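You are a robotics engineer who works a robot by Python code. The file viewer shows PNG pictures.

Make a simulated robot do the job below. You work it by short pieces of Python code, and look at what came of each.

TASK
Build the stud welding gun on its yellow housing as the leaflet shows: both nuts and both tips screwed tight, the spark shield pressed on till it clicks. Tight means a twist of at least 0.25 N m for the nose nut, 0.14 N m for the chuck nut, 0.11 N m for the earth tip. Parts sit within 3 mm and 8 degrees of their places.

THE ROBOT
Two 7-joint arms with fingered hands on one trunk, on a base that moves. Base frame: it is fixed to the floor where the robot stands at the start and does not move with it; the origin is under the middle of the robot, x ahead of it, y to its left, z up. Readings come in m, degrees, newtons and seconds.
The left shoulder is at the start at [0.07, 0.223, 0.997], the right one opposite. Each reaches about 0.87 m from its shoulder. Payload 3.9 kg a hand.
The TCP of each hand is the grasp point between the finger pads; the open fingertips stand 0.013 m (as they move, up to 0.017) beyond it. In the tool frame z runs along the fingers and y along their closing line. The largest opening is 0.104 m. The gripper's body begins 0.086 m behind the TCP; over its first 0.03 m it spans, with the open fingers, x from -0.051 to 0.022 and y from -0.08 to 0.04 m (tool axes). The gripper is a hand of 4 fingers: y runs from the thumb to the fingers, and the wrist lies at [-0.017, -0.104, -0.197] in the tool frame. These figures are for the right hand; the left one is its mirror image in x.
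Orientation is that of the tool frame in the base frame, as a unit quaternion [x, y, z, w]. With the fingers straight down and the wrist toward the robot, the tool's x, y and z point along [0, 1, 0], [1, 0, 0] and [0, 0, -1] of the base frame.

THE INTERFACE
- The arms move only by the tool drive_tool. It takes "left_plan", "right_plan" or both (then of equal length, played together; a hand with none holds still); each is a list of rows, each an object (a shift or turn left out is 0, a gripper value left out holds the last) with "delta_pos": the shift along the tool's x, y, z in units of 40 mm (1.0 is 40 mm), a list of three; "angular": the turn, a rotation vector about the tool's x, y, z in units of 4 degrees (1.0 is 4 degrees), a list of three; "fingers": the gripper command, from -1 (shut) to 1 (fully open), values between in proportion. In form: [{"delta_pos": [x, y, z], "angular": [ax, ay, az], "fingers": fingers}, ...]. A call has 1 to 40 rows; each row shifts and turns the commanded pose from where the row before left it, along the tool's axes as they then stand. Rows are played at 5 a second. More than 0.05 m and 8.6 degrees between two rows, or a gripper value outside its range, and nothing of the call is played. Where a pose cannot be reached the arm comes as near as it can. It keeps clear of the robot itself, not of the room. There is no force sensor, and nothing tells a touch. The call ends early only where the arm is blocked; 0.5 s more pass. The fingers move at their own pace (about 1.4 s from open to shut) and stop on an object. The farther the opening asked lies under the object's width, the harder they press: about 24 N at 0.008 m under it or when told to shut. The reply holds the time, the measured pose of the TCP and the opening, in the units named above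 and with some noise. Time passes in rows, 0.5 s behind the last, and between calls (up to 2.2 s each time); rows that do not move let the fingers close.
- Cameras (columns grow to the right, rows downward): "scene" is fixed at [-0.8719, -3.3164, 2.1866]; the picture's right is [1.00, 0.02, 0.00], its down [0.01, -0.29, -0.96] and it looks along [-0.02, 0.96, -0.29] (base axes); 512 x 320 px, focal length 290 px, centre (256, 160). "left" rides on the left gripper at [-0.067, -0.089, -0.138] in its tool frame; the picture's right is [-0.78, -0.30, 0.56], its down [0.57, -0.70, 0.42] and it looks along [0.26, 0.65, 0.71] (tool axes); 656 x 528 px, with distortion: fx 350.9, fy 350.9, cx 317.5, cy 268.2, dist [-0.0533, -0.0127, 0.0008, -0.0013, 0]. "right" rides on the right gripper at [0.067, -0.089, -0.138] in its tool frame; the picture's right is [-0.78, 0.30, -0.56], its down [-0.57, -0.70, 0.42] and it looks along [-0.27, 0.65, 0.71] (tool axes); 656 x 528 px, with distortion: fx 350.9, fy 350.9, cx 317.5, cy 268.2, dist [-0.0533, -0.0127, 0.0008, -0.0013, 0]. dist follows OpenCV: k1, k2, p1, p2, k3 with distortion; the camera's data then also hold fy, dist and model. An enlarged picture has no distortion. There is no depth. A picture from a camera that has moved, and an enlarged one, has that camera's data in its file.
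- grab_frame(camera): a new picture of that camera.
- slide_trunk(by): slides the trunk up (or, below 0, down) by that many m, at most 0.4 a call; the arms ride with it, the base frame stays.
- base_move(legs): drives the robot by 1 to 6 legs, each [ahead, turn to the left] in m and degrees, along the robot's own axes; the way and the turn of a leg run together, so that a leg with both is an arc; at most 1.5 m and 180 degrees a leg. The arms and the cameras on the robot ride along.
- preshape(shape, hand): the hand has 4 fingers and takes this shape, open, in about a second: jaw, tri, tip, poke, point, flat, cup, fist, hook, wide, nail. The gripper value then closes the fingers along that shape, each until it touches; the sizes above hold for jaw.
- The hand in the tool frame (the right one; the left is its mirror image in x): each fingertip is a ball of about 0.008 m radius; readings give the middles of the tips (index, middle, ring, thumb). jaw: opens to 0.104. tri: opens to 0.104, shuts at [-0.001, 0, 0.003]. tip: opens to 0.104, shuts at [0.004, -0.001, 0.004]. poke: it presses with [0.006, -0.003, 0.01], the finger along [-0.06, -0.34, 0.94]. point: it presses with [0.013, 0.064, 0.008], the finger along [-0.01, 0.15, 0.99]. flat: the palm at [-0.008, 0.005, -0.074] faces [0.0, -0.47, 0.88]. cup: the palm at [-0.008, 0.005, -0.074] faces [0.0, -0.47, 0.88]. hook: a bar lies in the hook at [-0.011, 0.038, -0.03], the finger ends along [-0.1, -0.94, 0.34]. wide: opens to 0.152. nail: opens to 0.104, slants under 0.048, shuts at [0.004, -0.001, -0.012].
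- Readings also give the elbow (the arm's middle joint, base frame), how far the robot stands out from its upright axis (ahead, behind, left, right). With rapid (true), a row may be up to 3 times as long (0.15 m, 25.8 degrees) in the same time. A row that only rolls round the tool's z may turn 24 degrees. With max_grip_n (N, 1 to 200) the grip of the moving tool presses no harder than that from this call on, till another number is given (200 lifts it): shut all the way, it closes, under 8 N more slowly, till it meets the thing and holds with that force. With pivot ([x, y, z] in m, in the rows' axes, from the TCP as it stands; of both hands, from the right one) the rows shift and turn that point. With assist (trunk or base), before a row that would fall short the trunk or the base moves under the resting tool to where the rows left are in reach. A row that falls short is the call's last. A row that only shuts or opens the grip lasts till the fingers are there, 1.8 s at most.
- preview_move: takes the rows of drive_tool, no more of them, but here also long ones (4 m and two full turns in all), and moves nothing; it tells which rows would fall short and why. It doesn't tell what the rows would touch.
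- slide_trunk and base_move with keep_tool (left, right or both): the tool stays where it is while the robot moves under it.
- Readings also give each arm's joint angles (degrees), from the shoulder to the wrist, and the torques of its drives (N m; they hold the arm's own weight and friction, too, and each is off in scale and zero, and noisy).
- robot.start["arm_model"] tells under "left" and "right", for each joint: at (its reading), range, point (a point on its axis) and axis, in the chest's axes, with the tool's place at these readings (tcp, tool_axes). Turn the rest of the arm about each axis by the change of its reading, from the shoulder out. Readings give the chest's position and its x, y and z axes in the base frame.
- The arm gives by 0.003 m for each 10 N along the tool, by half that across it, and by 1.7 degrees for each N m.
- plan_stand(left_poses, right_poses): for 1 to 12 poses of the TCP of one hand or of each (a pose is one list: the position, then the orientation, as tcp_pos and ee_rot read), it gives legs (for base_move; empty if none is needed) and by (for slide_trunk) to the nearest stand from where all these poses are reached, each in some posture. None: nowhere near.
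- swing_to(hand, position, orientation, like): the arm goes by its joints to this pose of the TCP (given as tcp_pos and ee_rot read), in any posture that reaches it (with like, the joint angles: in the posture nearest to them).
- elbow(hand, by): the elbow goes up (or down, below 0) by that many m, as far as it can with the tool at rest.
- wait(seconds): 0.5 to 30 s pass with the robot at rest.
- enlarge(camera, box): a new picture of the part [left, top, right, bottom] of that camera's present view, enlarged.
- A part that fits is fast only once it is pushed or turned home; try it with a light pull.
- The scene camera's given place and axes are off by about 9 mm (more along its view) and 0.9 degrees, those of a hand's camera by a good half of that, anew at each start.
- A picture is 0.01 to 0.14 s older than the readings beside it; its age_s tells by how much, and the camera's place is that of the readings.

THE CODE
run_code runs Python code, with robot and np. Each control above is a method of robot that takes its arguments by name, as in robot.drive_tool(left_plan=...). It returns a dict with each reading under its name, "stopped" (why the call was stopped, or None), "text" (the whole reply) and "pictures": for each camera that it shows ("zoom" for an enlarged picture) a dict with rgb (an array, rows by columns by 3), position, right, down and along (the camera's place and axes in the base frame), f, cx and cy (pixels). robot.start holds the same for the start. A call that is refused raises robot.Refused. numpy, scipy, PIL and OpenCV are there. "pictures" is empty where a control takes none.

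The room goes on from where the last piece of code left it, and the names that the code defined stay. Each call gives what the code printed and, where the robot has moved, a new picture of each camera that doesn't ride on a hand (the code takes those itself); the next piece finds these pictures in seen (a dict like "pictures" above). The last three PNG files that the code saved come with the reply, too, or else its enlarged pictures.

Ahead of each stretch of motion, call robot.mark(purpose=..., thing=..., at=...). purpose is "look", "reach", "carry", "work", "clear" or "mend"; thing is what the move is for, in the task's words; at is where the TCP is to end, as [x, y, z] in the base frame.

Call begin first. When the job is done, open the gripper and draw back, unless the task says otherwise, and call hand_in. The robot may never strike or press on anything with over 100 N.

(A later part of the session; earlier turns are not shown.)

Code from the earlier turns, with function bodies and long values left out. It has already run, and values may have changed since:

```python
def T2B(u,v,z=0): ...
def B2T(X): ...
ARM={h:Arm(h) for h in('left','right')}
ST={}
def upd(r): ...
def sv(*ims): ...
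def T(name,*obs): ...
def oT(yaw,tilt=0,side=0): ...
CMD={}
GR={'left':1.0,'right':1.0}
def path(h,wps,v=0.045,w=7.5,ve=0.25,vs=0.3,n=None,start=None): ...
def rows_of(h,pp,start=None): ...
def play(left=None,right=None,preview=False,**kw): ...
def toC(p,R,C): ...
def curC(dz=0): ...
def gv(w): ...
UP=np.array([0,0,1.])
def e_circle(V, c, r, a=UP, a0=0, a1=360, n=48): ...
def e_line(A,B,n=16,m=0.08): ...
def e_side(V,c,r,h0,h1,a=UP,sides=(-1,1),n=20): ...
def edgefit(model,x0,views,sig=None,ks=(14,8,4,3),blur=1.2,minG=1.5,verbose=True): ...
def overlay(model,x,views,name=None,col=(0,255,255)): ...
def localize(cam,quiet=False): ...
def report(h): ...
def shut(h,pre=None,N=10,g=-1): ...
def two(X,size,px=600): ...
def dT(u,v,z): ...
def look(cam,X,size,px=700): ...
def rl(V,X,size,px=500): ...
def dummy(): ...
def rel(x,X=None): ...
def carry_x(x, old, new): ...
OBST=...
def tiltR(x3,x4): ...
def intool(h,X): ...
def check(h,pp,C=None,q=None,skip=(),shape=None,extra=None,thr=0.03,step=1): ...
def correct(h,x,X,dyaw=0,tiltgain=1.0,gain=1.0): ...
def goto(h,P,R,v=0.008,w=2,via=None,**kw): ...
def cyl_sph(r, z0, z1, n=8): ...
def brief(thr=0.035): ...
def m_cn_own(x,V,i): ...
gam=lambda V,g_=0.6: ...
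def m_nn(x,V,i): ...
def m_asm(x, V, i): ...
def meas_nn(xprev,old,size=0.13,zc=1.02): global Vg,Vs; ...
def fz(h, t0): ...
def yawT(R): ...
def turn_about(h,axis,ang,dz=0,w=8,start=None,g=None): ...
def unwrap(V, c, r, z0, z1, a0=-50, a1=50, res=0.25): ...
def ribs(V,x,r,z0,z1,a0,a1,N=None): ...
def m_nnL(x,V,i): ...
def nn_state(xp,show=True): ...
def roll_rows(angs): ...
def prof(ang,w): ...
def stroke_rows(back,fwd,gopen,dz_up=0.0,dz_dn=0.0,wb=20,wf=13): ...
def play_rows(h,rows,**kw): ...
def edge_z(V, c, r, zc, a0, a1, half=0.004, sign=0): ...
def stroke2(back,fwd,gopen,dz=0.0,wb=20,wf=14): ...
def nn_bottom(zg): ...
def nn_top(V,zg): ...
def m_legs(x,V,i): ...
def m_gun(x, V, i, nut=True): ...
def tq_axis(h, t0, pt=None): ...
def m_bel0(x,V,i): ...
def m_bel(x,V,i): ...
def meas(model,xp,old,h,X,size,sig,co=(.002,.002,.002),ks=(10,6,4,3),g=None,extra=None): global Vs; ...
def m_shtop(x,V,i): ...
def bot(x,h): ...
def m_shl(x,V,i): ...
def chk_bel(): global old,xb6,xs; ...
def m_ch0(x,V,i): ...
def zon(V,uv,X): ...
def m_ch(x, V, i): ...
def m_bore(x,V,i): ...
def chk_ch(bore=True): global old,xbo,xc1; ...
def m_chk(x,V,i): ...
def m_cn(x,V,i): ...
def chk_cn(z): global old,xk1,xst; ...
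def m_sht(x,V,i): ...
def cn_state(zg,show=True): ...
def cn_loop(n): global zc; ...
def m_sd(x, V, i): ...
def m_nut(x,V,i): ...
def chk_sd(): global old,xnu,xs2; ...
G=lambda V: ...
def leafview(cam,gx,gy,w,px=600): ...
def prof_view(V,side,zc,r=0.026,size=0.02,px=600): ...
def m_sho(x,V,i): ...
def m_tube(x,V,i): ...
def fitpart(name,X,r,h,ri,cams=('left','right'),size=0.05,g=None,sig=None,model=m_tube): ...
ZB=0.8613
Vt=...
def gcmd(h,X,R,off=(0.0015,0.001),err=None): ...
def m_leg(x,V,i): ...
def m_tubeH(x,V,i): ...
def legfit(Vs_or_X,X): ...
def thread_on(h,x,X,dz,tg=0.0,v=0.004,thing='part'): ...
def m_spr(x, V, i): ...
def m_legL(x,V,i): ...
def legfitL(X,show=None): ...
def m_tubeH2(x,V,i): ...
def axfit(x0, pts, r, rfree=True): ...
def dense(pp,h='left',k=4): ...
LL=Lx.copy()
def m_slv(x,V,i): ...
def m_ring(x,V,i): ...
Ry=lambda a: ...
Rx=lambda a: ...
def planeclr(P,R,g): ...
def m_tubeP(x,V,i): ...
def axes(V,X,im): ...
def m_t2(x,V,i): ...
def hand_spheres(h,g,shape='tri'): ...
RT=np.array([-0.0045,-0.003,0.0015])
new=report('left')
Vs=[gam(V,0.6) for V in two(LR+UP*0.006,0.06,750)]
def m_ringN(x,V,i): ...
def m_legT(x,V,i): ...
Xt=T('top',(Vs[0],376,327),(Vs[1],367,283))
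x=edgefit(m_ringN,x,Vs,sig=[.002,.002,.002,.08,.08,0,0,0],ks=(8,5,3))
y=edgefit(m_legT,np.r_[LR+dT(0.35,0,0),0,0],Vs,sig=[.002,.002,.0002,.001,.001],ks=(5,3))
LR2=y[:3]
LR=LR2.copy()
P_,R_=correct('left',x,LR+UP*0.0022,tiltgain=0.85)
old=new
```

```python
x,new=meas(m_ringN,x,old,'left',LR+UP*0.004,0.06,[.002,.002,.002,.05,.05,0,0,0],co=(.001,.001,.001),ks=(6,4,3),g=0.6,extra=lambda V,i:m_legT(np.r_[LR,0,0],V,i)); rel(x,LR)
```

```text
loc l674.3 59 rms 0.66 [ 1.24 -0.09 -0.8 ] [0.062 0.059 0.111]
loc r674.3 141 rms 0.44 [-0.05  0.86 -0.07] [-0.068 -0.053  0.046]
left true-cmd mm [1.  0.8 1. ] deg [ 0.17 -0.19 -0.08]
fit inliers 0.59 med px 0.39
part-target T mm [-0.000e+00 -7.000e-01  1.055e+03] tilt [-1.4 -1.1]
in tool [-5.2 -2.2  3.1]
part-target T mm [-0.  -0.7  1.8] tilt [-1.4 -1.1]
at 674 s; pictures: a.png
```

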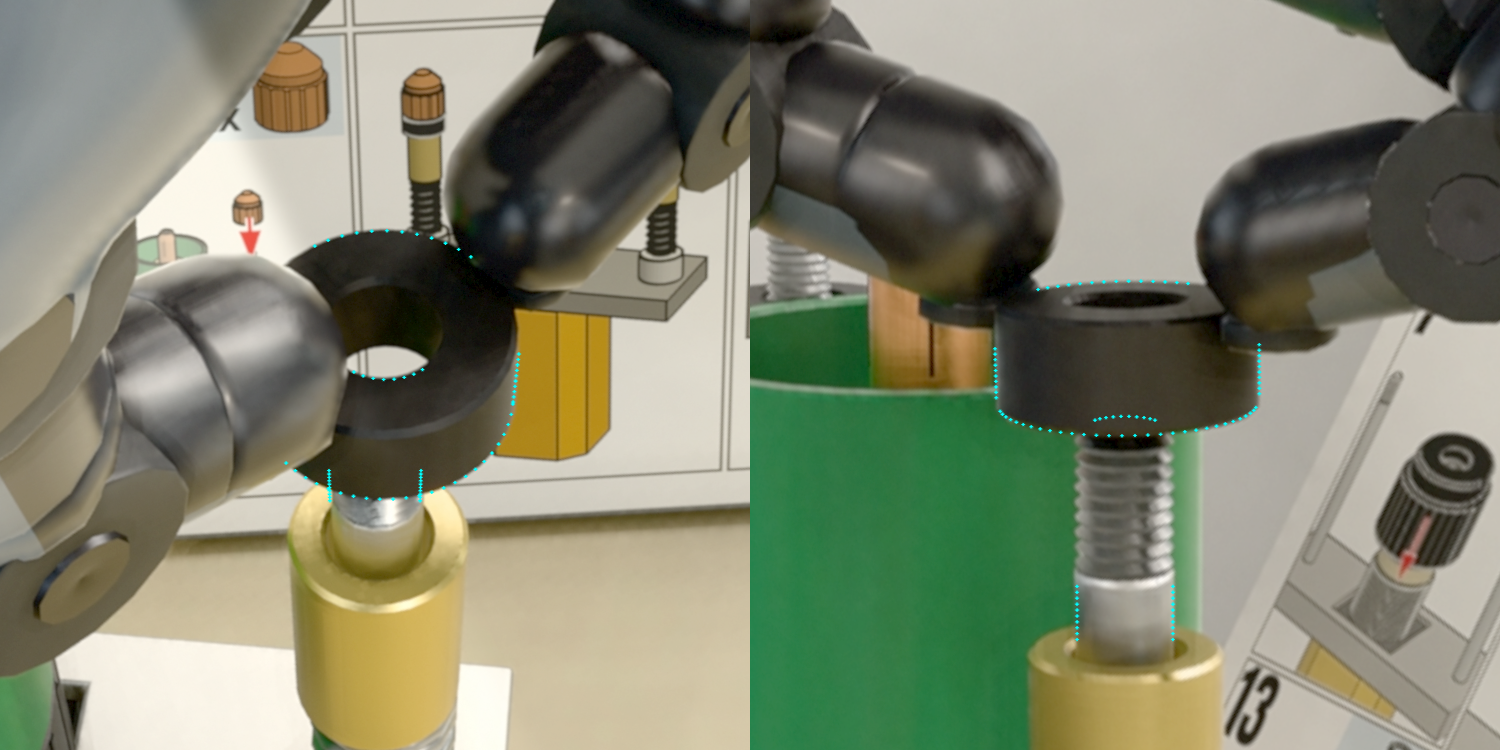

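```python
t0=np.array(ST['left_joint torques']); old=new; f0=np.array(ST['left_fingertips'])
P_,R_=correct('left',x,np.r_[(LR+dT(0,-0.15,0))[:2],x[2]],tiltgain=0); e=P_-UP*0.009
robot.mark(purpose='carry',thing='second black ring',at=list(map(float,e)))
play(left=[(P_-UP*z,R_,-1) for z in (0.0005,0.002,0.004,0.0065,0.009)])
F=fz('left',t0); f1=np.array(ST['left_fingertips']); print(F,(f1-f0).round(4).tolist()); dummy()
```

```text
left t 675.7 T [ 0.1427 -0.4558  1.047 ] err mm [-0.2  0.2 -1.1] deg [ 0.22 -0.17 -0.17] open 0.0111 q [44.1, 45.2, -80.2, 124.6, 15.7, -64.4, 65.4] elb [ 0.   -0.04  1.27]
[ 0.2 -0.7 -0.8] [[0.0, 0.0, 0.0], [0.0, 0.0, 0.0], [0.0, 0.0, 0.0], [0.0, 0.0, 0.0]]
at 676 s; pictures: scene, n.png
```

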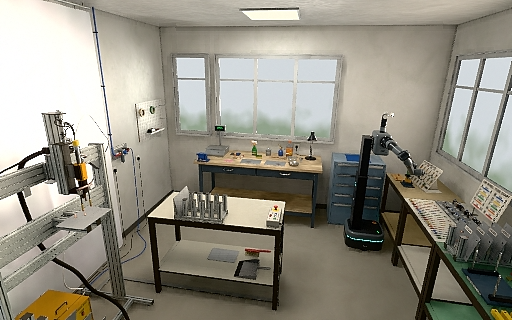

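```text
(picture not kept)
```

```python
Vs=[gam(V,0.6) for V in two(LR-UP*0.003,0.06,700)]; new=report('left'); x=carry_x(x,old,new); rel(x,LR)
sv(('c.png',overlay(m_ringN,x,Vs)))
```

```text
loc l675.7 63 rms 0.75 [-0.2   0.42 -1.07] [0.003 0.109 0.011]
loc r675.7 138 rms 0.41 [-0.06  0.91 -0.01] [-0.071 -0.055  0.046]
left true-cmd mm [ 1.9  1.1 -0.1] deg [ 0.2  -0.18 -0.09]
part-target T mm [ 0.8  0.2 -8.3] tilt [-1.3 -1.1]
at 676 s; pictures: c.png
```

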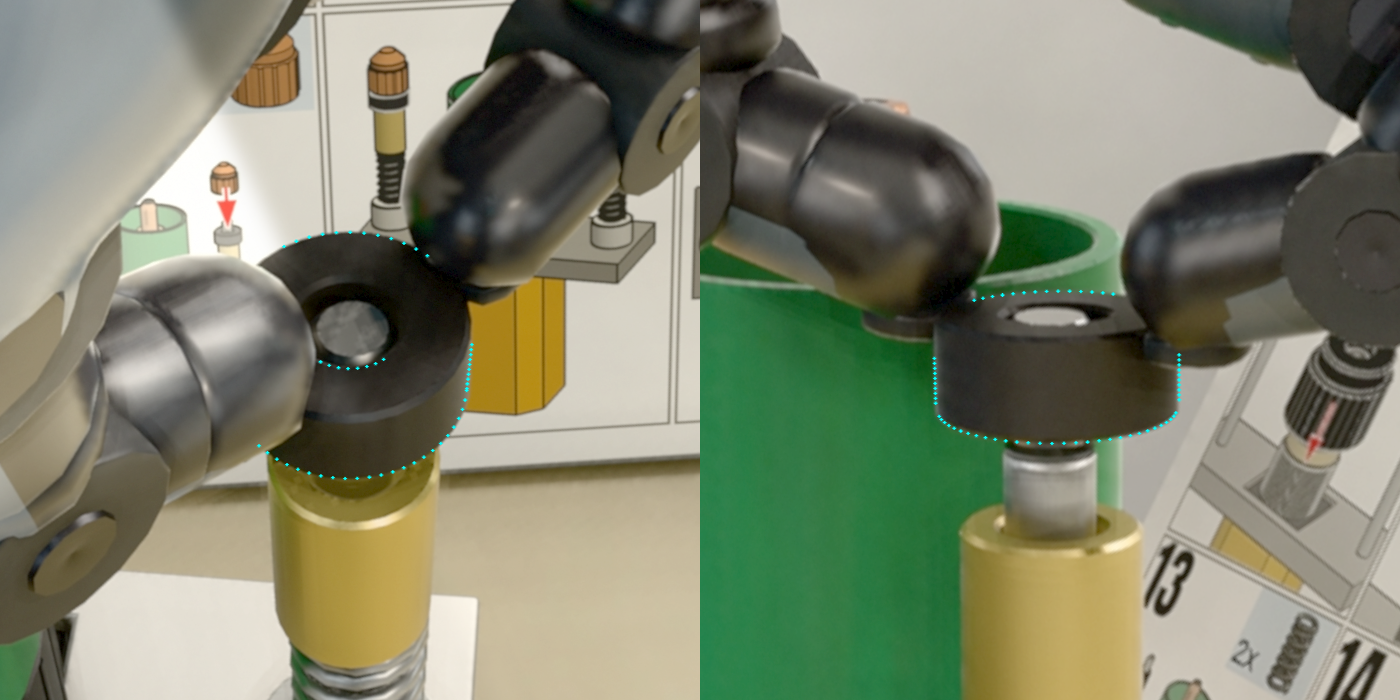

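```python
p,R=CMD['left']; p=p.copy(); e=p+dT(-0.6,0,-7)
check('left',[(e+np.array([0.002,0.001,0]),R,gv(0.03))],thr=None); print(brief(0.02))
robot.mark(purpose='carry',thing='second black ring',at=list(map(float,e)))
play(left=[(p+dT(-0.5,0,-2),R,-1),(p+dT(-0.6,0,-5),R,-1),(e,R,-1),(e,R,gv(0.028))])
Pq=T2B(0.20,-0.30,1.075)
pb=path('left',[(e+UP*0.028,R),(T2B(0.185,-0.43,1.078),None),(Pq,oT(-5))],v=0.04)
check('left',dense([(e,R,0)]+pb),thr=None); print(brief(0.02))
if check.ok and min(v[0] for v in check.res.values())>0.0015:
    robot.mark(purpose='clear',thing='second black ring',at=list(map(float,Pq)))
    play(left=pb)
dummy()
```

```text
({'legR': (8, 'hand11'), 'shield': (11, 'hand12'), 'stackR': (14, 'hand11')}, True, 20)
left t 677.8 T [ 0.1417 -0.456   1.0389] err mm [-0.6  0.1 -2.2] deg [ 0.22 -0.17 -0.17] open 0.0284 q [43.4, 44.7, -80.7, 123.7, 14.5, -63.8, 65.5] elb [-0.01 -0.04  1.27]
({'legR': (9, 'hand11'), 'shield': (12, 'hand12'), 'stackR': (14, 'hand11')}, True, 13)
left t 680.0 T [ 0.1999 -0.3007  1.0776] err mm [-0.2 -0.7  2.6] deg [-0.27 -0.21 -0.13] open 0.0284 q [37.0, 65.2, -68.8, 131.5, 18.2, -70.1, 81.7] elb [-0.05  0.04  1.32]
at 680 s; pictures: scene, n.png
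```

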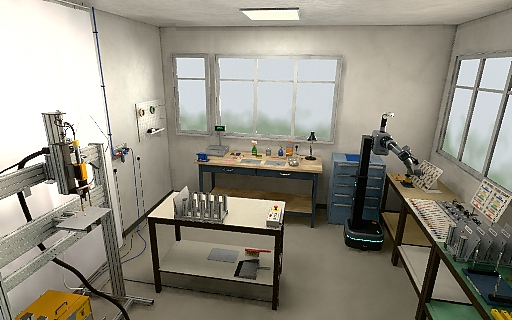

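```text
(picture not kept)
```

```python
localize('left'); localize('right')
Va=look('right',LR-UP*0.04,0.13,800); Vb=look('left',LL-UP*0.04,0.13,800)
def m_stack(c,V,zs):
    return [e_circle(V,c*[1,1,0]+UP*z,r,UP,-80,80,16) for z,r in zs]
print('right stack edges',[edge_z(gam(Va,0.6),LR,r,z,-40,40,half=0.003) for z,r in((0.965,0.011),(0.978,0.0108),(1.009,0.008),(1.035,0.0105),(1.043,0.0103))])
sv(('d.png',np.hstack([Va['rgb'],Vb['rgb']])))
def m_tip(x,V,i):
    # bottom centre, tilt, body r, body h, neck r, neck top, top r, height
    a=tiltR(x[3],x[4])[:,2]; c=x[:3]
    return [e_circle(V,c+a*0.0002,x[5]-0.0002,a,-75,75,24),e_circle(V,c+a*x[10],x[9],a,0,360,20),e_circle(V,c+a*x[8],x[7],a,-70,70,16),e_circle(V,c+a*(x[6]-0.0005),x[5]-0.0002,a,-60,60,14)]+e_side(V,c,x[5],0.001,x[6]-0.001,a,n=12)
Vt=[look('right',T2B(0.129,-0.0793,0.872),0.035,600),rl(Vt[1],T2B(0.129,-0.0793,0.872),0.035,600)]
xT=edgefit(m_tip,np.r_[T2B(0.129,-0.0793,ZB),0,0,0.0102,0.013,0.009,0.016,0.004,0.0218],Vt,sig=[.002,.002,.0005,0,0,.001,.001,.001,.001,.001,.001],ks=(10,6,3)); print(B2T(xT[:3]).round(4),(xT[5:]*1000).round(2))
sv(('e.png',overlay(m_tip,xT,Vt)))
OBST['stackR']=('c',0.139,-0.4579,0.0105,1.043)
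_shape=ST['left_shape']; ST['left_shape']='tri'
for nm,L_ in (('R',LR),('L',LL)):
    q=np.array(ST['left_joint angles']); 
    for sgn in (1,-1):
        out=[]
        for lim in (40,55,70,85,100):
            pp=[(gcmd('left',L_*[1,1,0]+UP*1.056,oT(sgn*a),off=(0.001,0.002),err=np.zeros(3)),oT(sgn*a),gv(0.026)) for a in np.arange(0,lim+1,5)]
            check('left',pp,thr=None); out.append((sgn*lim,round(check.res['shield'][0]*1000),round(check.res['chuck'][0]*1000),round(check.res['leaflet'][0]*1000),check.ok,round(check.mm)))
        print(nm,out)
ST['left_shape']=_shape
```

```text
loc l680.0 162 rms 0.75 [-1.17  0.16  0.34] [0.025 0.08  0.065]
loc r680.0 155 rms 0.39 [-0.05  0.81 -0.02] [-0.064 -0.061  0.048]
right stack edges [np.float64(965.22), np.float64(978.94), np.float64(1008.29), np.float64(1034.66), np.float64(1042.74)]
fit inliers 0.29 med px 0.22
[ 0.1296 -0.0781  0.8603] [10.26 12.71  9.47 16.28  4.36 22.04]
R [(40, 5, 22, 163, True, 1), (55, 3, 16, 163, True, 1), (70, 3, 14, 163, False, 1), (85, 3, 14, 163, False, 1), (100, 3, 14, 163, False, 1)]
R [(-40, 15, 30, 164, True, 17), (-55, 9, 25, 164, True, 17), (-70, 4, 18, 164, True, 17), (-85, 2, 14, 164, True, 17), (-100, 1, 13, 164, True, 17)]
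L [(40, 10, 28, 147, True, 1), (55, 5, 20, 147, True, 1), (70, 2, 15, 147, True, 1), (85, 1, 12, 147, False, 1), (100, 1, 12, 147, False, 1)]
L [(-40, 4, 23, 148, True, 8), (-55, 2, 16, 148, True, 8), (-70, 1, 13, 148, True, 8), (-85, 1, 13, 148, True, 8), (-100, 1, 13, 148, True, 8)]
at 680 s; pictures: d.png, e.png
```

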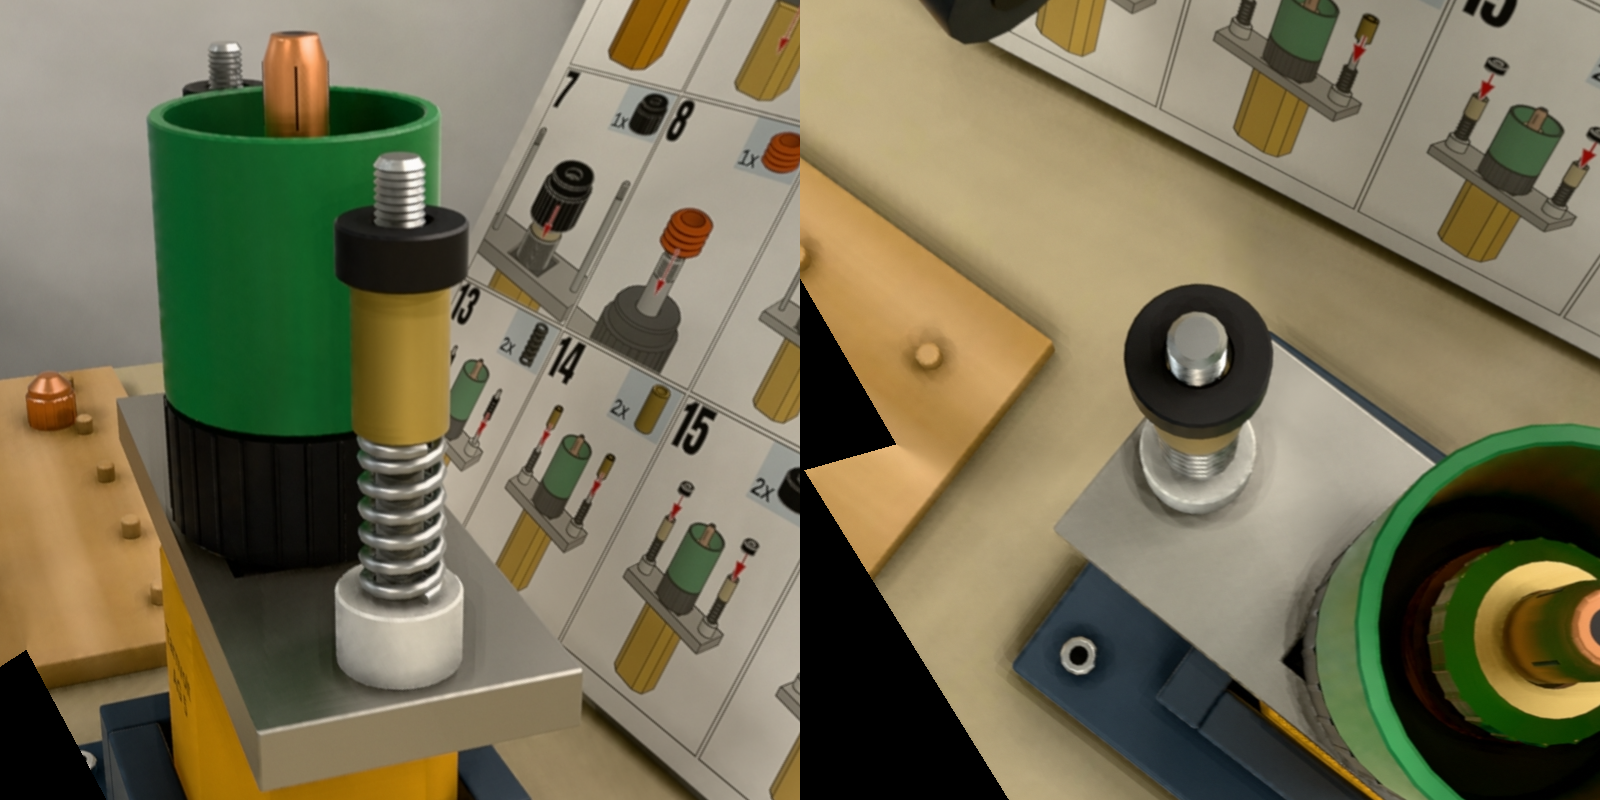

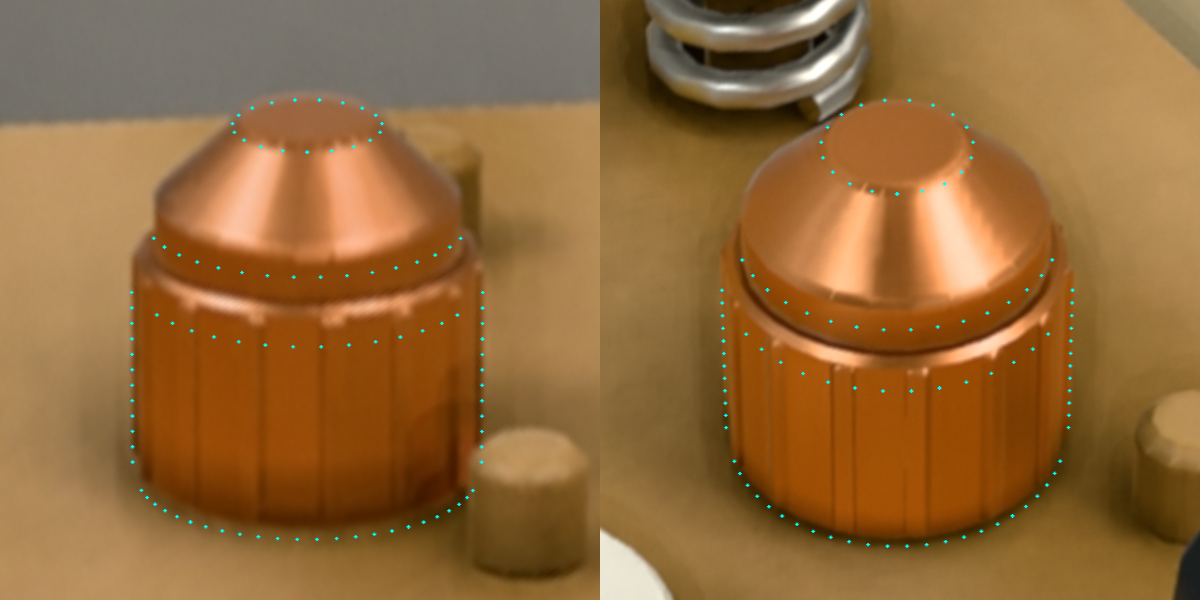

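```python
def sweep(h,L_,yaws,q,C):
    out=[]
    for a in yaws:
        R=oT(a); P=gcmd(h,L_*[1,1,0]+UP*1.057,R,off=(0.001,0.002),err=np.zeros(3)); q,ok=ARM[h].ik(*toC(P,R,C),q); out.append((a,ok,np.round(q).astype(int).tolist()))
    return out
C=curC(); q0=np.array(ST['left_joint angles'])
for nm,L_ in (('R',LR),('L',LL)):
    for ys in (np.arange(0,71,5),np.arange(0,-141,-5)):
        o_=sweep('left',L_,ys,q0,C); print(nm,[t for t in o_ if t[0]%20==0 or t[0] in (30,50)])
for nm,L_ in (('R',LR),('L',LL)):
  for lim in (30,45,60):
    R=oT(-5); P=gcmd('left',L_*[1,1,0]+UP*1.085,R,off=(0.001,0.002),err=np.zeros(3))
    pp=path('left',[(P,R)],v=0.05)+[(P-UP*0.028,oT(a),0) for a in list(np.linspace(0,lim,4))+list(np.linspace(lim-18,-120,10))]
    r=robot.preview_move(left_plan=rows_of('left',pp)); print(nm,lim,r['text'].split('\n')[0][:200])
```

```text
R [(np.int64(0), True, [42, 32, -80, 121, 9, -95, 95]), (np.int64(20), True, [40, 23, -77, 115, 8, -110, 107]), (np.int64(30), True, [54, 24, -85, 115, 25, -112, 129]), (np.int64(40), True, [64, 23, -90, 113, 40, -112, 145]), (np.int64(50), True, [70, 21, -92, 110, 51, -112, 157]), (np.int64(60), True, [73, 19, -92, 107, 61, -112, 167])]
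R [(np.int64(0), True, [42, 32, -80, 121, 9, -95, 95]), (np.int64(-20), True, [45, 40, -81, 125, 12, -79, 80]), (np.int64(-40), True, [48, 48, -82, 127, 19, -62, 64]), (np.int64(-60), True, [55, 52, -85, 126, 33, -46, 43]), (np.int64(-80), True, [67, 54, -92, 123, 57, -33, 15]), (np.int64(-100), True, [77, 51, -95, 117, 93, -32, -25]), (np.int64(-120), True, [74, 46, -87, 107, 111, -47, -57]), (np.int64(-140), True, [74, 39, -84, 98, 117, -63, -77])]
L [(np.int64(0), True, [34, 57, -75, 135, 8, -82, 91]), (np.int64(20), True, [33, 47, -73, 131, 8, -100, 104]), (np.int64(30), True, [32, 43, -72, 128, 8, -108, 111]), (np.int64(40), True, [43, 43, -79, 127, 21, -112, 128]), (np.int64(50), True, [56, 44, -87, 127, 36, -112, 147]), (np.int64(60), True, [63, 42, -90, 124, 48, -112, 160])]
L [(np.int64(0), True, [34, 57, -75, 135, 8, -82, 91]), (np.int64(-20), True, [35, 66, -76, 136, 12, -64, 75]), (np.int64(-40), True, [40, 72, -78, 135, 22, -46, 56]), (np.int64(-60), True, [51, 76, -85, 133, 41, -32, 30]), (np.int64(-80), True, [68, 75, -95, 130, 77, -26, -10]), (np.int64(-100), True, [71, 70, -91, 122, 107, -37, -49]), (np.int64(-120), True, [70, 64, -86, 113, 118, -52, -72]), (np.int64(-140), True, [71, 57, -84, 106, 121, -66, -88])]
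R 30 every row is in reach
R 45 every row is in reach
R 60 every row is in reach
L 30 every row is in reach
L 45 every row is in reach
L 60 every row is in reach
at 680 s; pictures: scene
```

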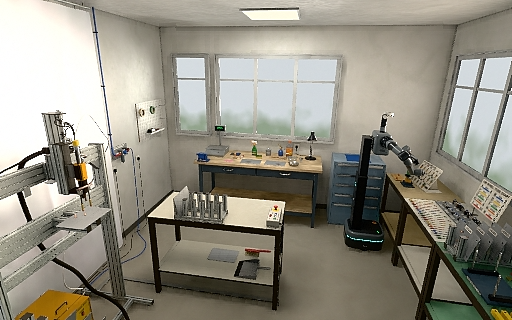

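```python
Rg=oT(6); XT1=T2B(0.0658,-0.222,ZB); er=np.array([0.002,0.0015,0.0003]); Pg=gcmd('left',XT1*[1,1,0]+UP*0.8762,Rg,off=(0.0007,0.0025),err=er)
robot.mark(purpose='reach',thing='copper tip',at=list(map(float,Pg)))
r=upd(robot.preshape(shape='tri',hand='left')); GR['left']=1.0
g2=gv(0.027)
pb=path('left',[(T2B(0.17,-0.255,1.05),None),(T2B(0.085,-0.222,0.98),Rg),(Pg+UP*0.06,Rg),(Pg+UP*0.022,Rg),(Pg,Rg)],v=0.03,ve=0.15)
pb=[(a,b,g2) for i,(a,b,_) in enumerate(pb)]
check('left',dense([(a+er,b,gv(max(0.027,0.104-0.012*i))) for i,(a,b,_) in enumerate(pb)]),skip=('tip1','tip1c','board'),thr=None); print(len(pb),brief(0.025))
if check.ok and min(v[0] for v in check.res.values())>0.002:
    play(left=pb,max_grip_n=14); print(ST['left_fingertips'])
dummy()
```

```text
13 ({'table': (12, 'hand0'), 'peg0': (12, 'hand4'), 'peg1': (12, 'hand0')}, True, 8)
left t 684.1 T [ 0.0641 -0.2251  0.8753] err mm [ 2.4 -0.8 -0.6] deg [ 0.08 -0.08 -0.08] open 0.0273 q [7.5, 62.1, -78.5, 114.4, -23.1, -58.4, 107.1] elb [-0.17  0.05  1.25]
[[-0.0093, 0.0207, 0.004], [0.0115, 0.0221, 0.0038], [0.0297, -0.0069, -0.0541], [0.0006, -0.022, 0.0032]]
at 684 s; pictures: scene, n.png
```

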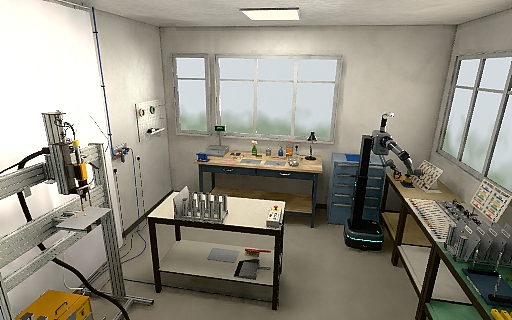

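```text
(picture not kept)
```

```python
localize('left'); new=report('left'); V=look('left',XT1+UP*0.01,0.06,800)
TD=[0.0102,0.0137,0.0091,0.0165,0.004,0.0217]
xT1=edgefit(m_tip,np.r_[XT1,0,0,TD],[V],sig=[.003,.003,.00005,0,0,0,0,0,0,0,0],ks=(14,8,4,3)); print(B2T(xT1[:3]).round(4),'in tool',(intool('left',xT1[:3])*1000).round(1))
sv(('f.png',overlay(m_tip,xT1,[V])))
```

```text
loc l684.1 78 rms 0.47 [0.55 0.77 0.56] [ 0.068 -0.034  0.027]
left true-cmd mm [1.1 0.6 0.3] deg [ 0.1  -0.11  0.04]
fit inliers 0.46 med px 0.42
[ 0.0661 -0.2222  0.8613] in tool [ 1.4  3.7 14.9]
at 684 s; pictures: f.png
```

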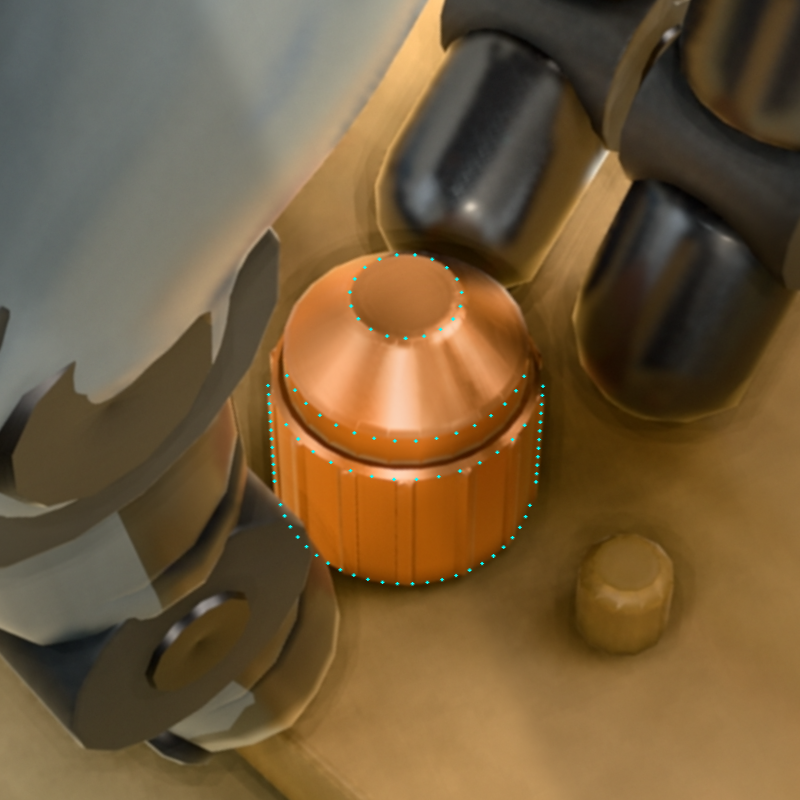

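```python
p,R=CMD['left']; Pg=p-UP*0.0018+R@np.array([0.0003,0.0006,0])
robot.mark(purpose='reach',thing='copper tip',at=list(map(float,Pg)))
r=shut('left',[(Pg,R,gv(0.023))],N=8); op=ST['left_opening']
Rp=oT(12); er=np.array([0.0015,0.001,0]); Pp=gcmd('left',LR+UP*(0.013+0.005),Rp,off=(0.001,0.003),err=er)
robot.mark(purpose='carry',thing='copper tip',at=list(map(float,Pp)))
play(left=[(Pg+UP*z,R,-1) for z in (0.004,0.012,0.024)]); f=np.array(ST['left_fingertips']); print(f.tolist())
pb=path('left',[(Pg+UP*0.06,R),(T2B(0.13,-0.24,1.0),None),(T2B(0.195,-0.29,1.07),None),(T2B(0.205,-0.36,1.083),Rp),(T2B(0.19,-0.43,1.085),Rp),(Pp+UP*0.007+dT(3,0,0),Rp),(Pp,Rp)],v=0.036)
check('left',dense([(a+er,b,gv(0.014)) for a,b,c in pb]),skip=('tip1','tip1c','board','table'),extra=cyl_sph(0.0105,0,0.0135),thr=None); print(len(pb),brief(0.025))
if (f[0,1]+f[1,1])/2-f[3,1]>0.026 and check.ok and min(v[0] for v in check.res.values())>0.002:
    OBST.pop('tip1'); OBST.pop('tip1c'); play(left=pb); print(ST['left_fingertips'])
dummy()
```

```text
left t 685.8 T [ 0.0637 -0.2245  0.8744] err mm [ 1.5 -0.3  0.3] deg [ 0.08 -0.08 -0.08] open 0.0118 q [7.6, 61.9, -78.4, 114.1, -23.0, -58.3, 107.0] elb [-0.17  0.05  1.25]
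tips [[-7.7, 11.1, 3.8], [10.6, 13.2, 4.6], [30.1, -7.2, -57.7], [-0.1, -15.6, 3.3]]
left t 686.8 T [ 0.0632 -0.2255  0.8974] err mm [ 0.8 -1.2 -0.7] deg [ 0.08 -0.08 -0.08] open 0.0105 q [8.7, 64.8, -78.7, 119.4, -21.2, -60.7, 106.1] elb [-0.16  0.06  1.26]
[[-0.0077, 0.0111, 0.0038], [0.0106, 0.0132, 0.0046], [0.0304, -0.0041, -0.0636], [-0.0001, -0.0156, 0.0033]]
16 ({'legR': (5, 'part'), 'shield': (19, 'hand4'), 'stackR': (15, 'part')}, True, 9)
left t 690.4 T [ 0.1341 -0.4594  1.0701] err mm [-0.6  1.4 -1.1] deg [ 0.08  0.08 -0.08] open 0.0104 q [43.0, 27.1, -78.5, 120.0, 10.4, -105.7, 103.5] elb [ 0.01 -0.12  1.22]
[[-0.0077, 0.0111, 0.0038], [0.0106, 0.0132, 0.0046], [0.0303, -0.0035, -0.0658], [-0.0001, -0.0156, 0.0033]]
at 690 s; pictures: scene, n.png
```

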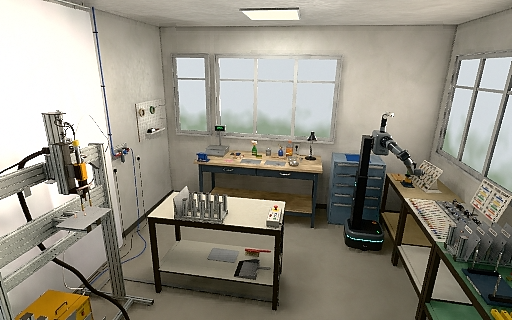

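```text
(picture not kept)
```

```python
localize('left'); localize('right'); new=report('left'); Vs=two(new[0]-UP*0.010,0.06,750)
x=np.r_[new[0]+new[1]@np.array([0.001,0.003,0.013]),0,0,TD]
sv(('g.png',overlay(lambda y,V,i:m_tip(y,V,i)+m_legT(np.r_[LR,0,0],V,i),x,Vs)))
```

```text
loc l690.4 109 rms 0.83 [0.14 0.09 0.25] [-0.014  0.027  0.108]
loc r690.4 147 rms 0.43 [-0.03  0.83 -0.14] [-0.064 -0.061  0.048]
left true-cmd mm [-0.8  2.3 -0.1] deg [-0.02  0.08 -0.  ]
at 690 s; pictures: g.png
```

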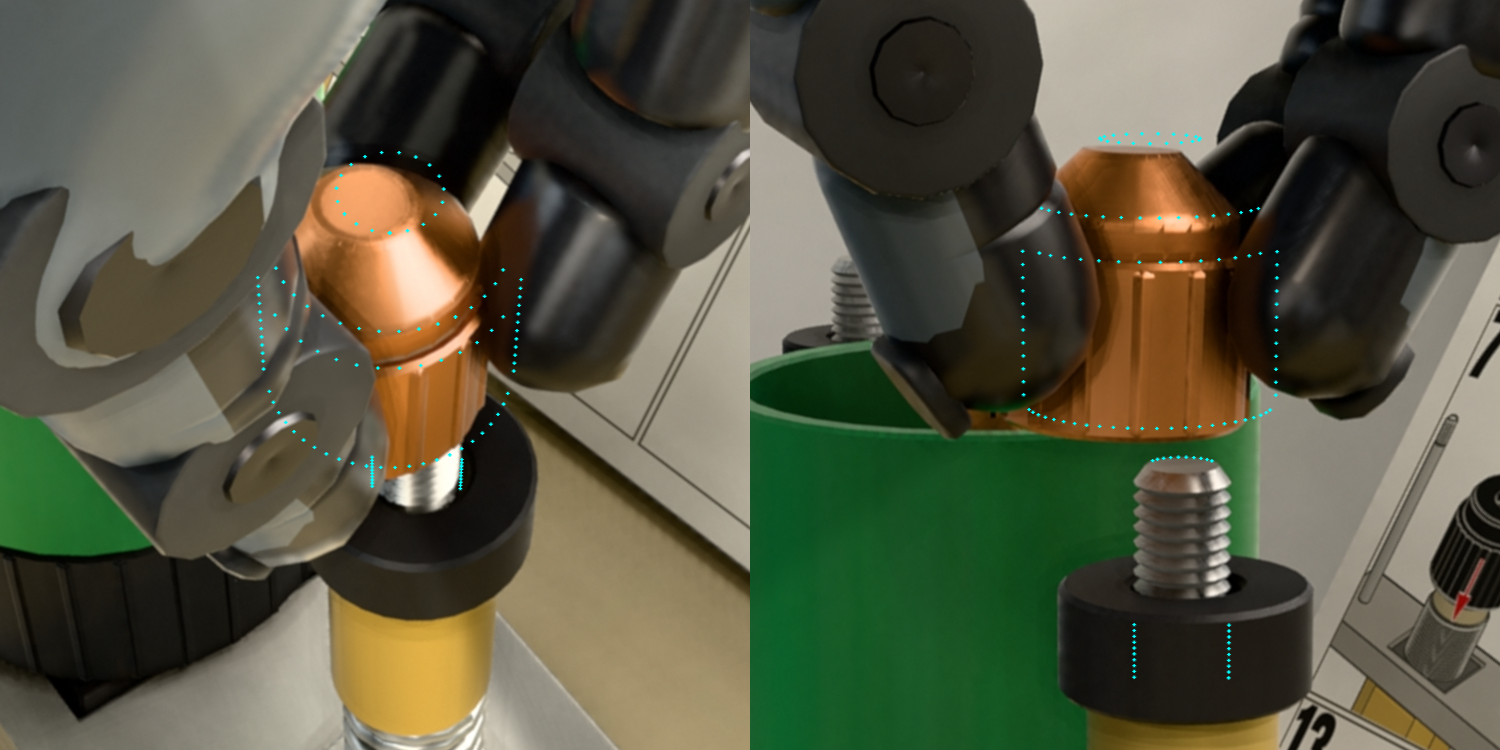

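```python
def m_tipH(x,V,i):
    a=tiltR(x[3],x[4])[:,2]; c=x[:3]
    if V['cam']=='left': return [e_circle(V,c+a*x[10],x[9],a,0,360,20),e_circle(V,c+a*0.0002,x[5]-0.0002,a,10,75,14),e_circle(V,c+a*x[6],x[7]+0.0001,a,10,60,10)]+e_side(V,c,x[5]-0.0001,0.001,0.005,a,sides=(1,),n=6)
    E=[e_circle(V,c+a*0.0001,x[5]-0.0003,a,-70,75,24),e_circle(V,c+a*x[10],x[9],a,140,220,10)]+e_side(V,c,x[5]-0.0001,0.0007,0.003,a,sides=(1,),n=6)
    e1=V['position']-c; e1-=a*(e1@a); e1/=np.linalg.norm(e1); e2=np.cross(a,e1)
    return E+[e_line(c+a*x[10]+s*e2*x[9],c+a*x[8]+s*e2*x[7],10,0.2) for s in(-1,1)]
Xt=T('top',(Vs[0],365,200),(Vs[1],376,148)); x=np.r_[Xt-UP*0.0217,0,0,TD]
x=edgefit(m_tipH,x,Vs,sig=[.002,.002,.002,.05,.05,0,0,0,0,0,0],ks=(8,5,3)); rel(x,LR); print('in tool',(intool('left',x[:3])*1000).round(1))
def m_rs(x,V,i):
    c=x[:3]
    if V['cam']=='left': return [e_circle(V,c,0.0103,UP,60,125,14),e_circle(V,c-UP*0.0077,0.0105,UP,-40,80,24)]
    return [e_circle(V,c,0.0103,UP,100,140,8),e_circle(V,c,0.0103,UP,220,260,8),e_circle(V,c-UP*0.0077,0.0105,UP,-75,75,24)]+e_side(V,c,0.0105,-0.007,-0.001,n=10)
xr=edgefit(m_rs,np.r_[LR[:2],1.0428],Vs,sig=[.002,.002,.002],ks=(8,5,3)); print('ring-leg',((B2T(xr)-B2T(LR))*1000).round(2))
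sv(('h.png',overlay(lambda y,V,i:m_tipH(y,V,i)+m_rs(xr,V,i),x,Vs)))
```

```text
top [ 0.9399 -0.0714  1.079 ] T [ 0.135 -0.456  1.079] [0. 0.]
fit inliers 0.33 med px 0.32
part-target T mm [-4.3  1.7  3.9] tilt [0.7 0.7]
in tool [ 2.1  1.4 14. ]
fit inliers 0.46 med px 0.24
ring-leg [  0.18  -0.21 -10.98]
at 690 s; pictures: h.png
```

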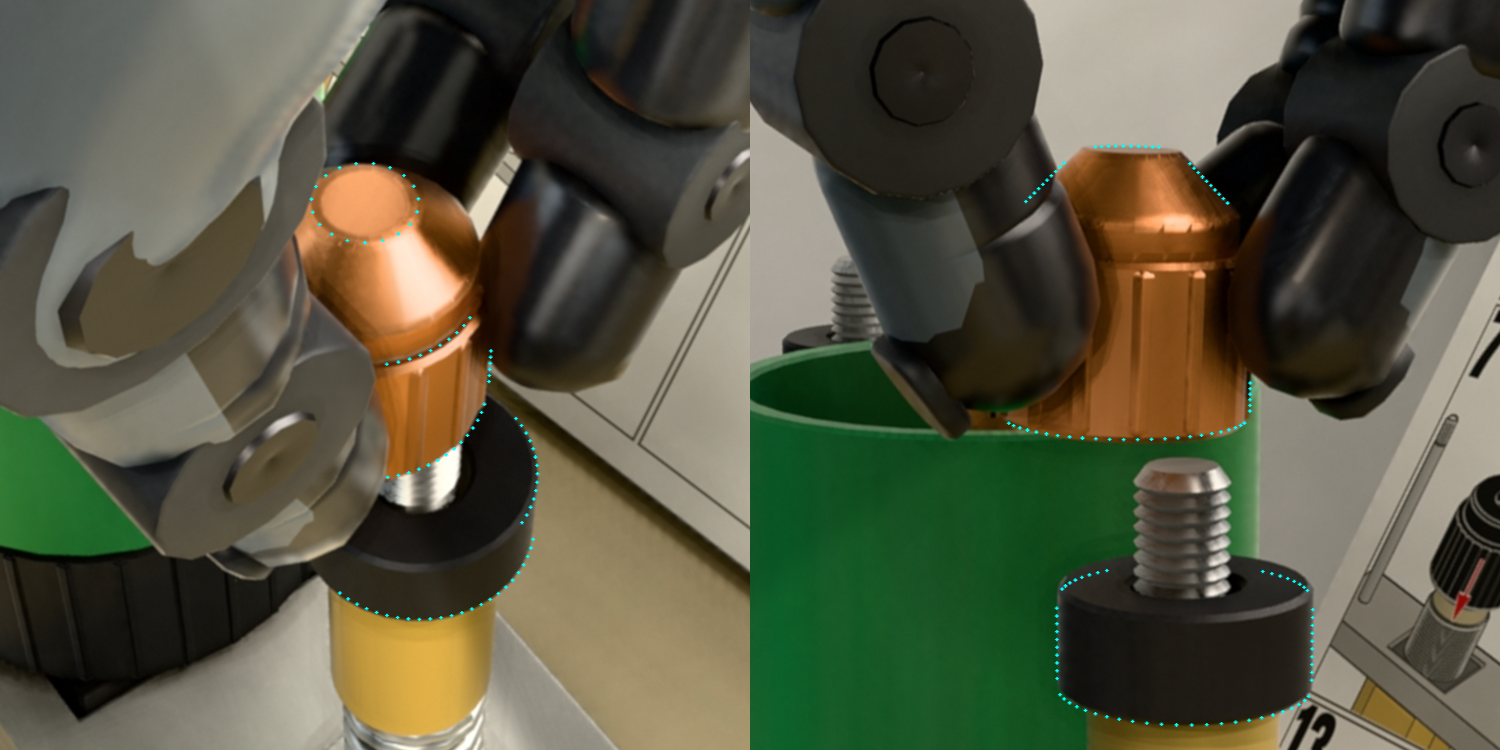

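```python
P_,R_=correct('left',x,LR+UP*0.002,tiltgain=0.8)
robot.mark(purpose='carry',thing='copper tip',at=list(map(float,P_)))
goto('left',P_,R_); old=new; print(ST['left_fingertips']); dummy()
```

```text
left t 691.3 T [ 0.1405 -0.4622  1.0697] err mm [1.4 0.1 0.4] deg [-0.06 -0.4  -0.09] open 0.0093 q [43.6, 26.2, -79.0, 118.4, 9.8, -105.6, 103.4] elb [ 0.01 -0.12  1.23]
[[-0.008, 0.0098, 0.0034], [0.0108, 0.0113, 0.0043], [0.0303, -0.0035, -0.0658], [-0.0001, -0.0163, 0.0031]]
at 691 s; pictures: scene, n.png
```

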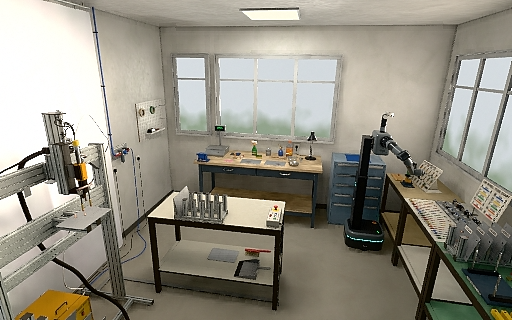

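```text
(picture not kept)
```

```python
SGT=[.002,.002,.002,.03,.03,0,0,0,0,0,0]
x,new=meas(m_tipH,x,old,'left',LR+UP*0.005,0.06,SGT,co=(.001,.001,.001),ks=(6,4,3),extra=lambda V,i:m_rs(xr,V,i)); rel(x,LR)
y=edgefit(m_rs,xr,Vs,sig=[.002,.002,.002],ks=(8,5,3)); print('ring-leg',((B2T(y)-B2T(LR))*1000).round(2))
```

```text
loc l691.3 104 rms 0.84 [ 0.93 -0.26 -0.19] [ 0.043 -0.072  0.031]
loc r691.3 147 rms 0.44 [ 0.13  0.78 -0.15] [-0.06  -0.055  0.051]
left true-cmd mm [-0.1  0.6 -0.1] deg [ 0.01 -0.25  0.01]
fit inliers 0.37 med px 0.26
part-target T mm [ 1.0000e-01 -1.8000e+00  1.0554e+03] tilt [-0.1  0.2]
in tool [ 2.1  0.4 13.9]
part-target T mm [ 0.1 -1.8  2.1] tilt [-0.1  0.2]
fit inliers 0.50 med px 0.30
ring-leg [  0.05  -0.37 -10.87]
at 691 s; pictures: a.png
```

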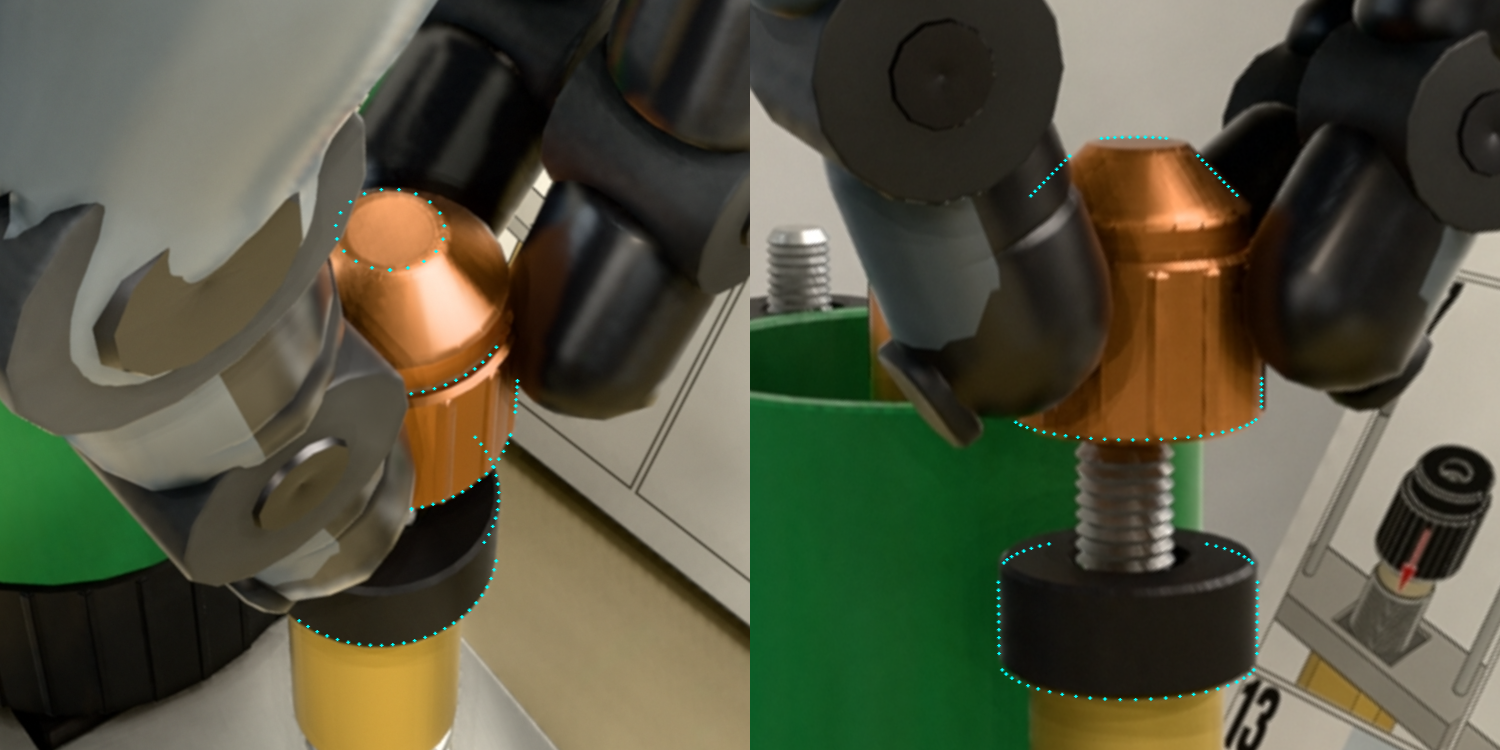

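```python
t0=np.array(ST['left_joint torques']); old=new; f0=np.array(ST['left_fingertips'])
P_,R_=correct('left',x,np.r_[(LR+dT(0,-0.2,0))[:2],x[2]],tiltgain=0); e=P_-UP*0.0065
robot.mark(purpose='carry',thing='copper tip',at=list(map(float,e)))
play(left=[(P_-UP*z,R_,-1) for z in (0.0002,0.0012,0.003,0.005,0.0065)])
F=fz('left',t0); f1=np.array(ST['left_fingertips']); print(F,(f1-f0).round(4).tolist()); dummy()
```

```text
left t 692.8 T [ 0.1402 -0.4616  1.0624] err mm [ 1.1 -0.9 -0.4] deg [ 0.01 -0.16 -0.08] open 0.0092 q [43.2, 26.2, -79.5, 117.7, 9.3, -104.8, 103.6] elb [ 0.01 -0.12  1.22]
[ 0.2 -0.6 -1.6] [[0.0, 0.0, 0.0], [0.0, 0.0, 0.0], [0.0, 0.0, 0.0], [0.0, 0.0, 0.0]]
at 693 s; pictures: scene, n.png
```

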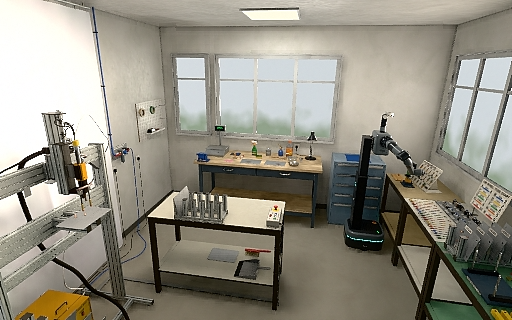

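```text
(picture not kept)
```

```python
x,new=meas(m_tipH,x,old,'left',LR+UP*0.002,0.06,SGT,co=(.001,.001,.003),ks=(6,4,3),extra=lambda V,i:m_rs(xr,V,i)); rel(x,LR)
```

```text
loc l692.8 98 rms 0.85 [ 0.17 -0.45 -0.38] [-0.001  0.017  0.002]
loc r692.8 142 rms 0.41 [-0.03  0.94 -0.06] [-0.071 -0.058  0.045]
left true-cmd mm [ 0.  -0.4  0.3] deg [ 0.05 -0.23  0.03]
fit inliers 0.40 med px 0.31
part-target T mm [ 3.0000e-01 -6.0000e-01  1.0492e+03] tilt [-0.8 -1. ]
in tool [ 2.6  0.5 14. ]
part-target T mm [ 0.3 -0.6 -4.1] tilt [-0.8 -1. ]
at 693 s; pictures: a.png
```

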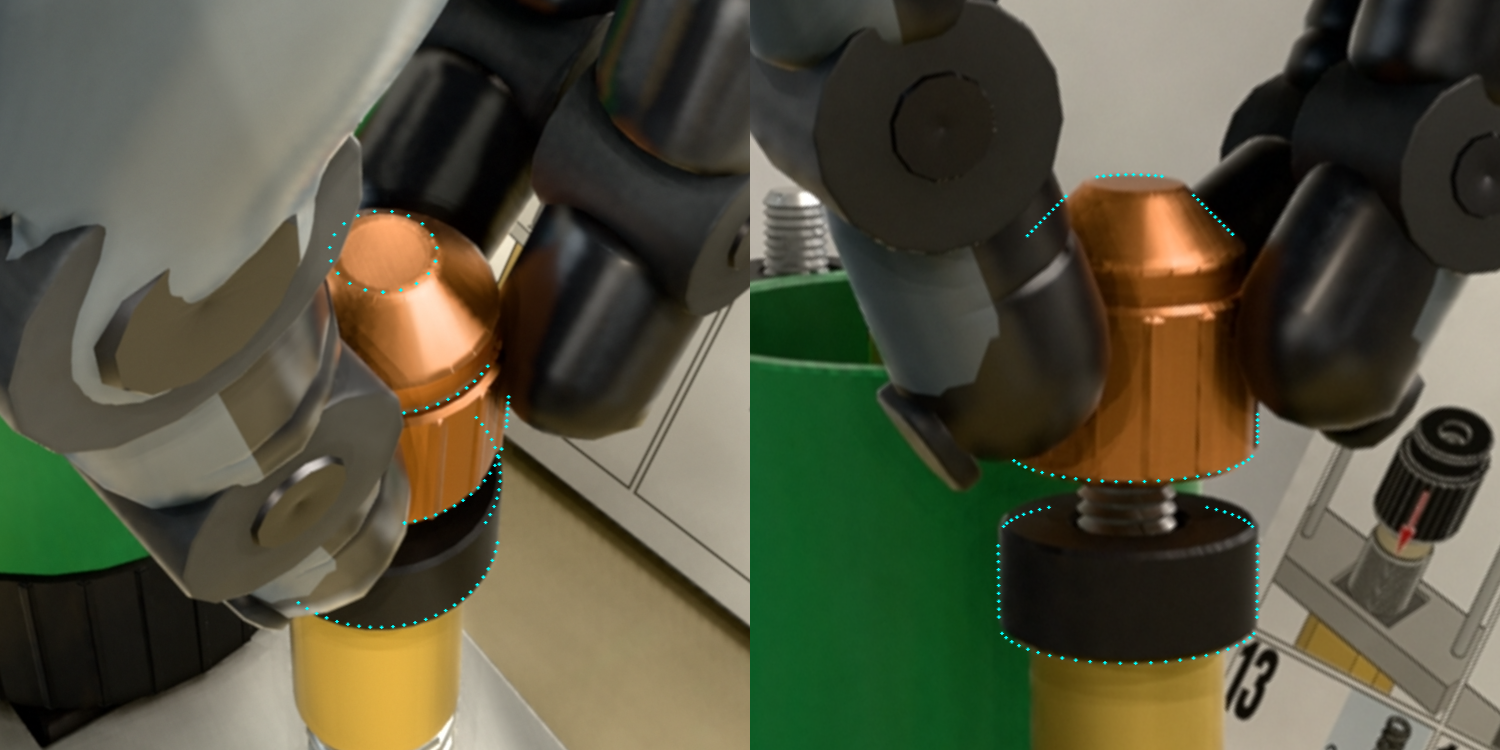

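```python
old=new; p,R=CMD['left']; e=p+dT(-0.2,0.4,-4)
robot.mark(purpose='carry',thing='copper tip',at=list(map(float,e)))
play(left=[(p+(e-p)*s,R,-1) for s in (0.35,0.7,1)]); print(fz('left',t0),ST['left_fingertips']); dummy()
```

```text
left t 693.8 T [ 0.139  -0.4619  1.0597] err mm [-0.1 -1.4  0.9] deg [-0.06 -0.4  -0.09] open 0.0094 q [43.7, 26.6, -80.1, 117.7, 9.6, -104.4, 104.2] elb [ 0.01 -0.12  1.22]
[ 0.7 -0.7  1.9] [[-0.008, 0.0098, 0.0034], [0.0108, 0.0113, 0.0043], [0.0303, -0.0035, -0.0658], [-0.0001, -0.0163, 0.0031]]
at 694 s; pictures: scene, n.png
```

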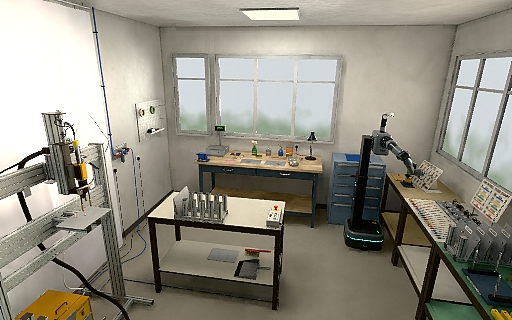

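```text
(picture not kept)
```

```python
x,new=meas(m_tipH,x,old,'left',LR+UP*0.0,0.06,SGT,co=(.001,.001,.003),ks=(6,4,3),extra=lambda V,i:m_rs(xr,V,i)); rel(x,LR)
print(ribs(Vs[1],x,0.0102,0.002,0.011,-5,45))
```

```text
loc l693.8 104 rms 0.81 [-0.43  0.5  -0.01] [ 0.049 -0.03   0.115]
loc r693.8 154 rms 0.42 [ 0.02  0.87 -0.1 ] [-0.064 -0.059  0.052]
left true-cmd mm [ 0.2 -0.4  2.3] deg [ 0.   -0.27  0.01]
fit inliers 0.45 med px 0.25
part-target T mm [-1.0000e-01 -5.0000e-01  1.0478e+03] tilt [-0.5 -0.9]
in tool [ 2.4  0.1 13.3]
part-target T mm [-0.1 -0.5 -5.4] tilt [-0.5 -0.9]
(44, np.float64(6.02), np.float64(1.09))
at 694 s; pictures: a.png
```

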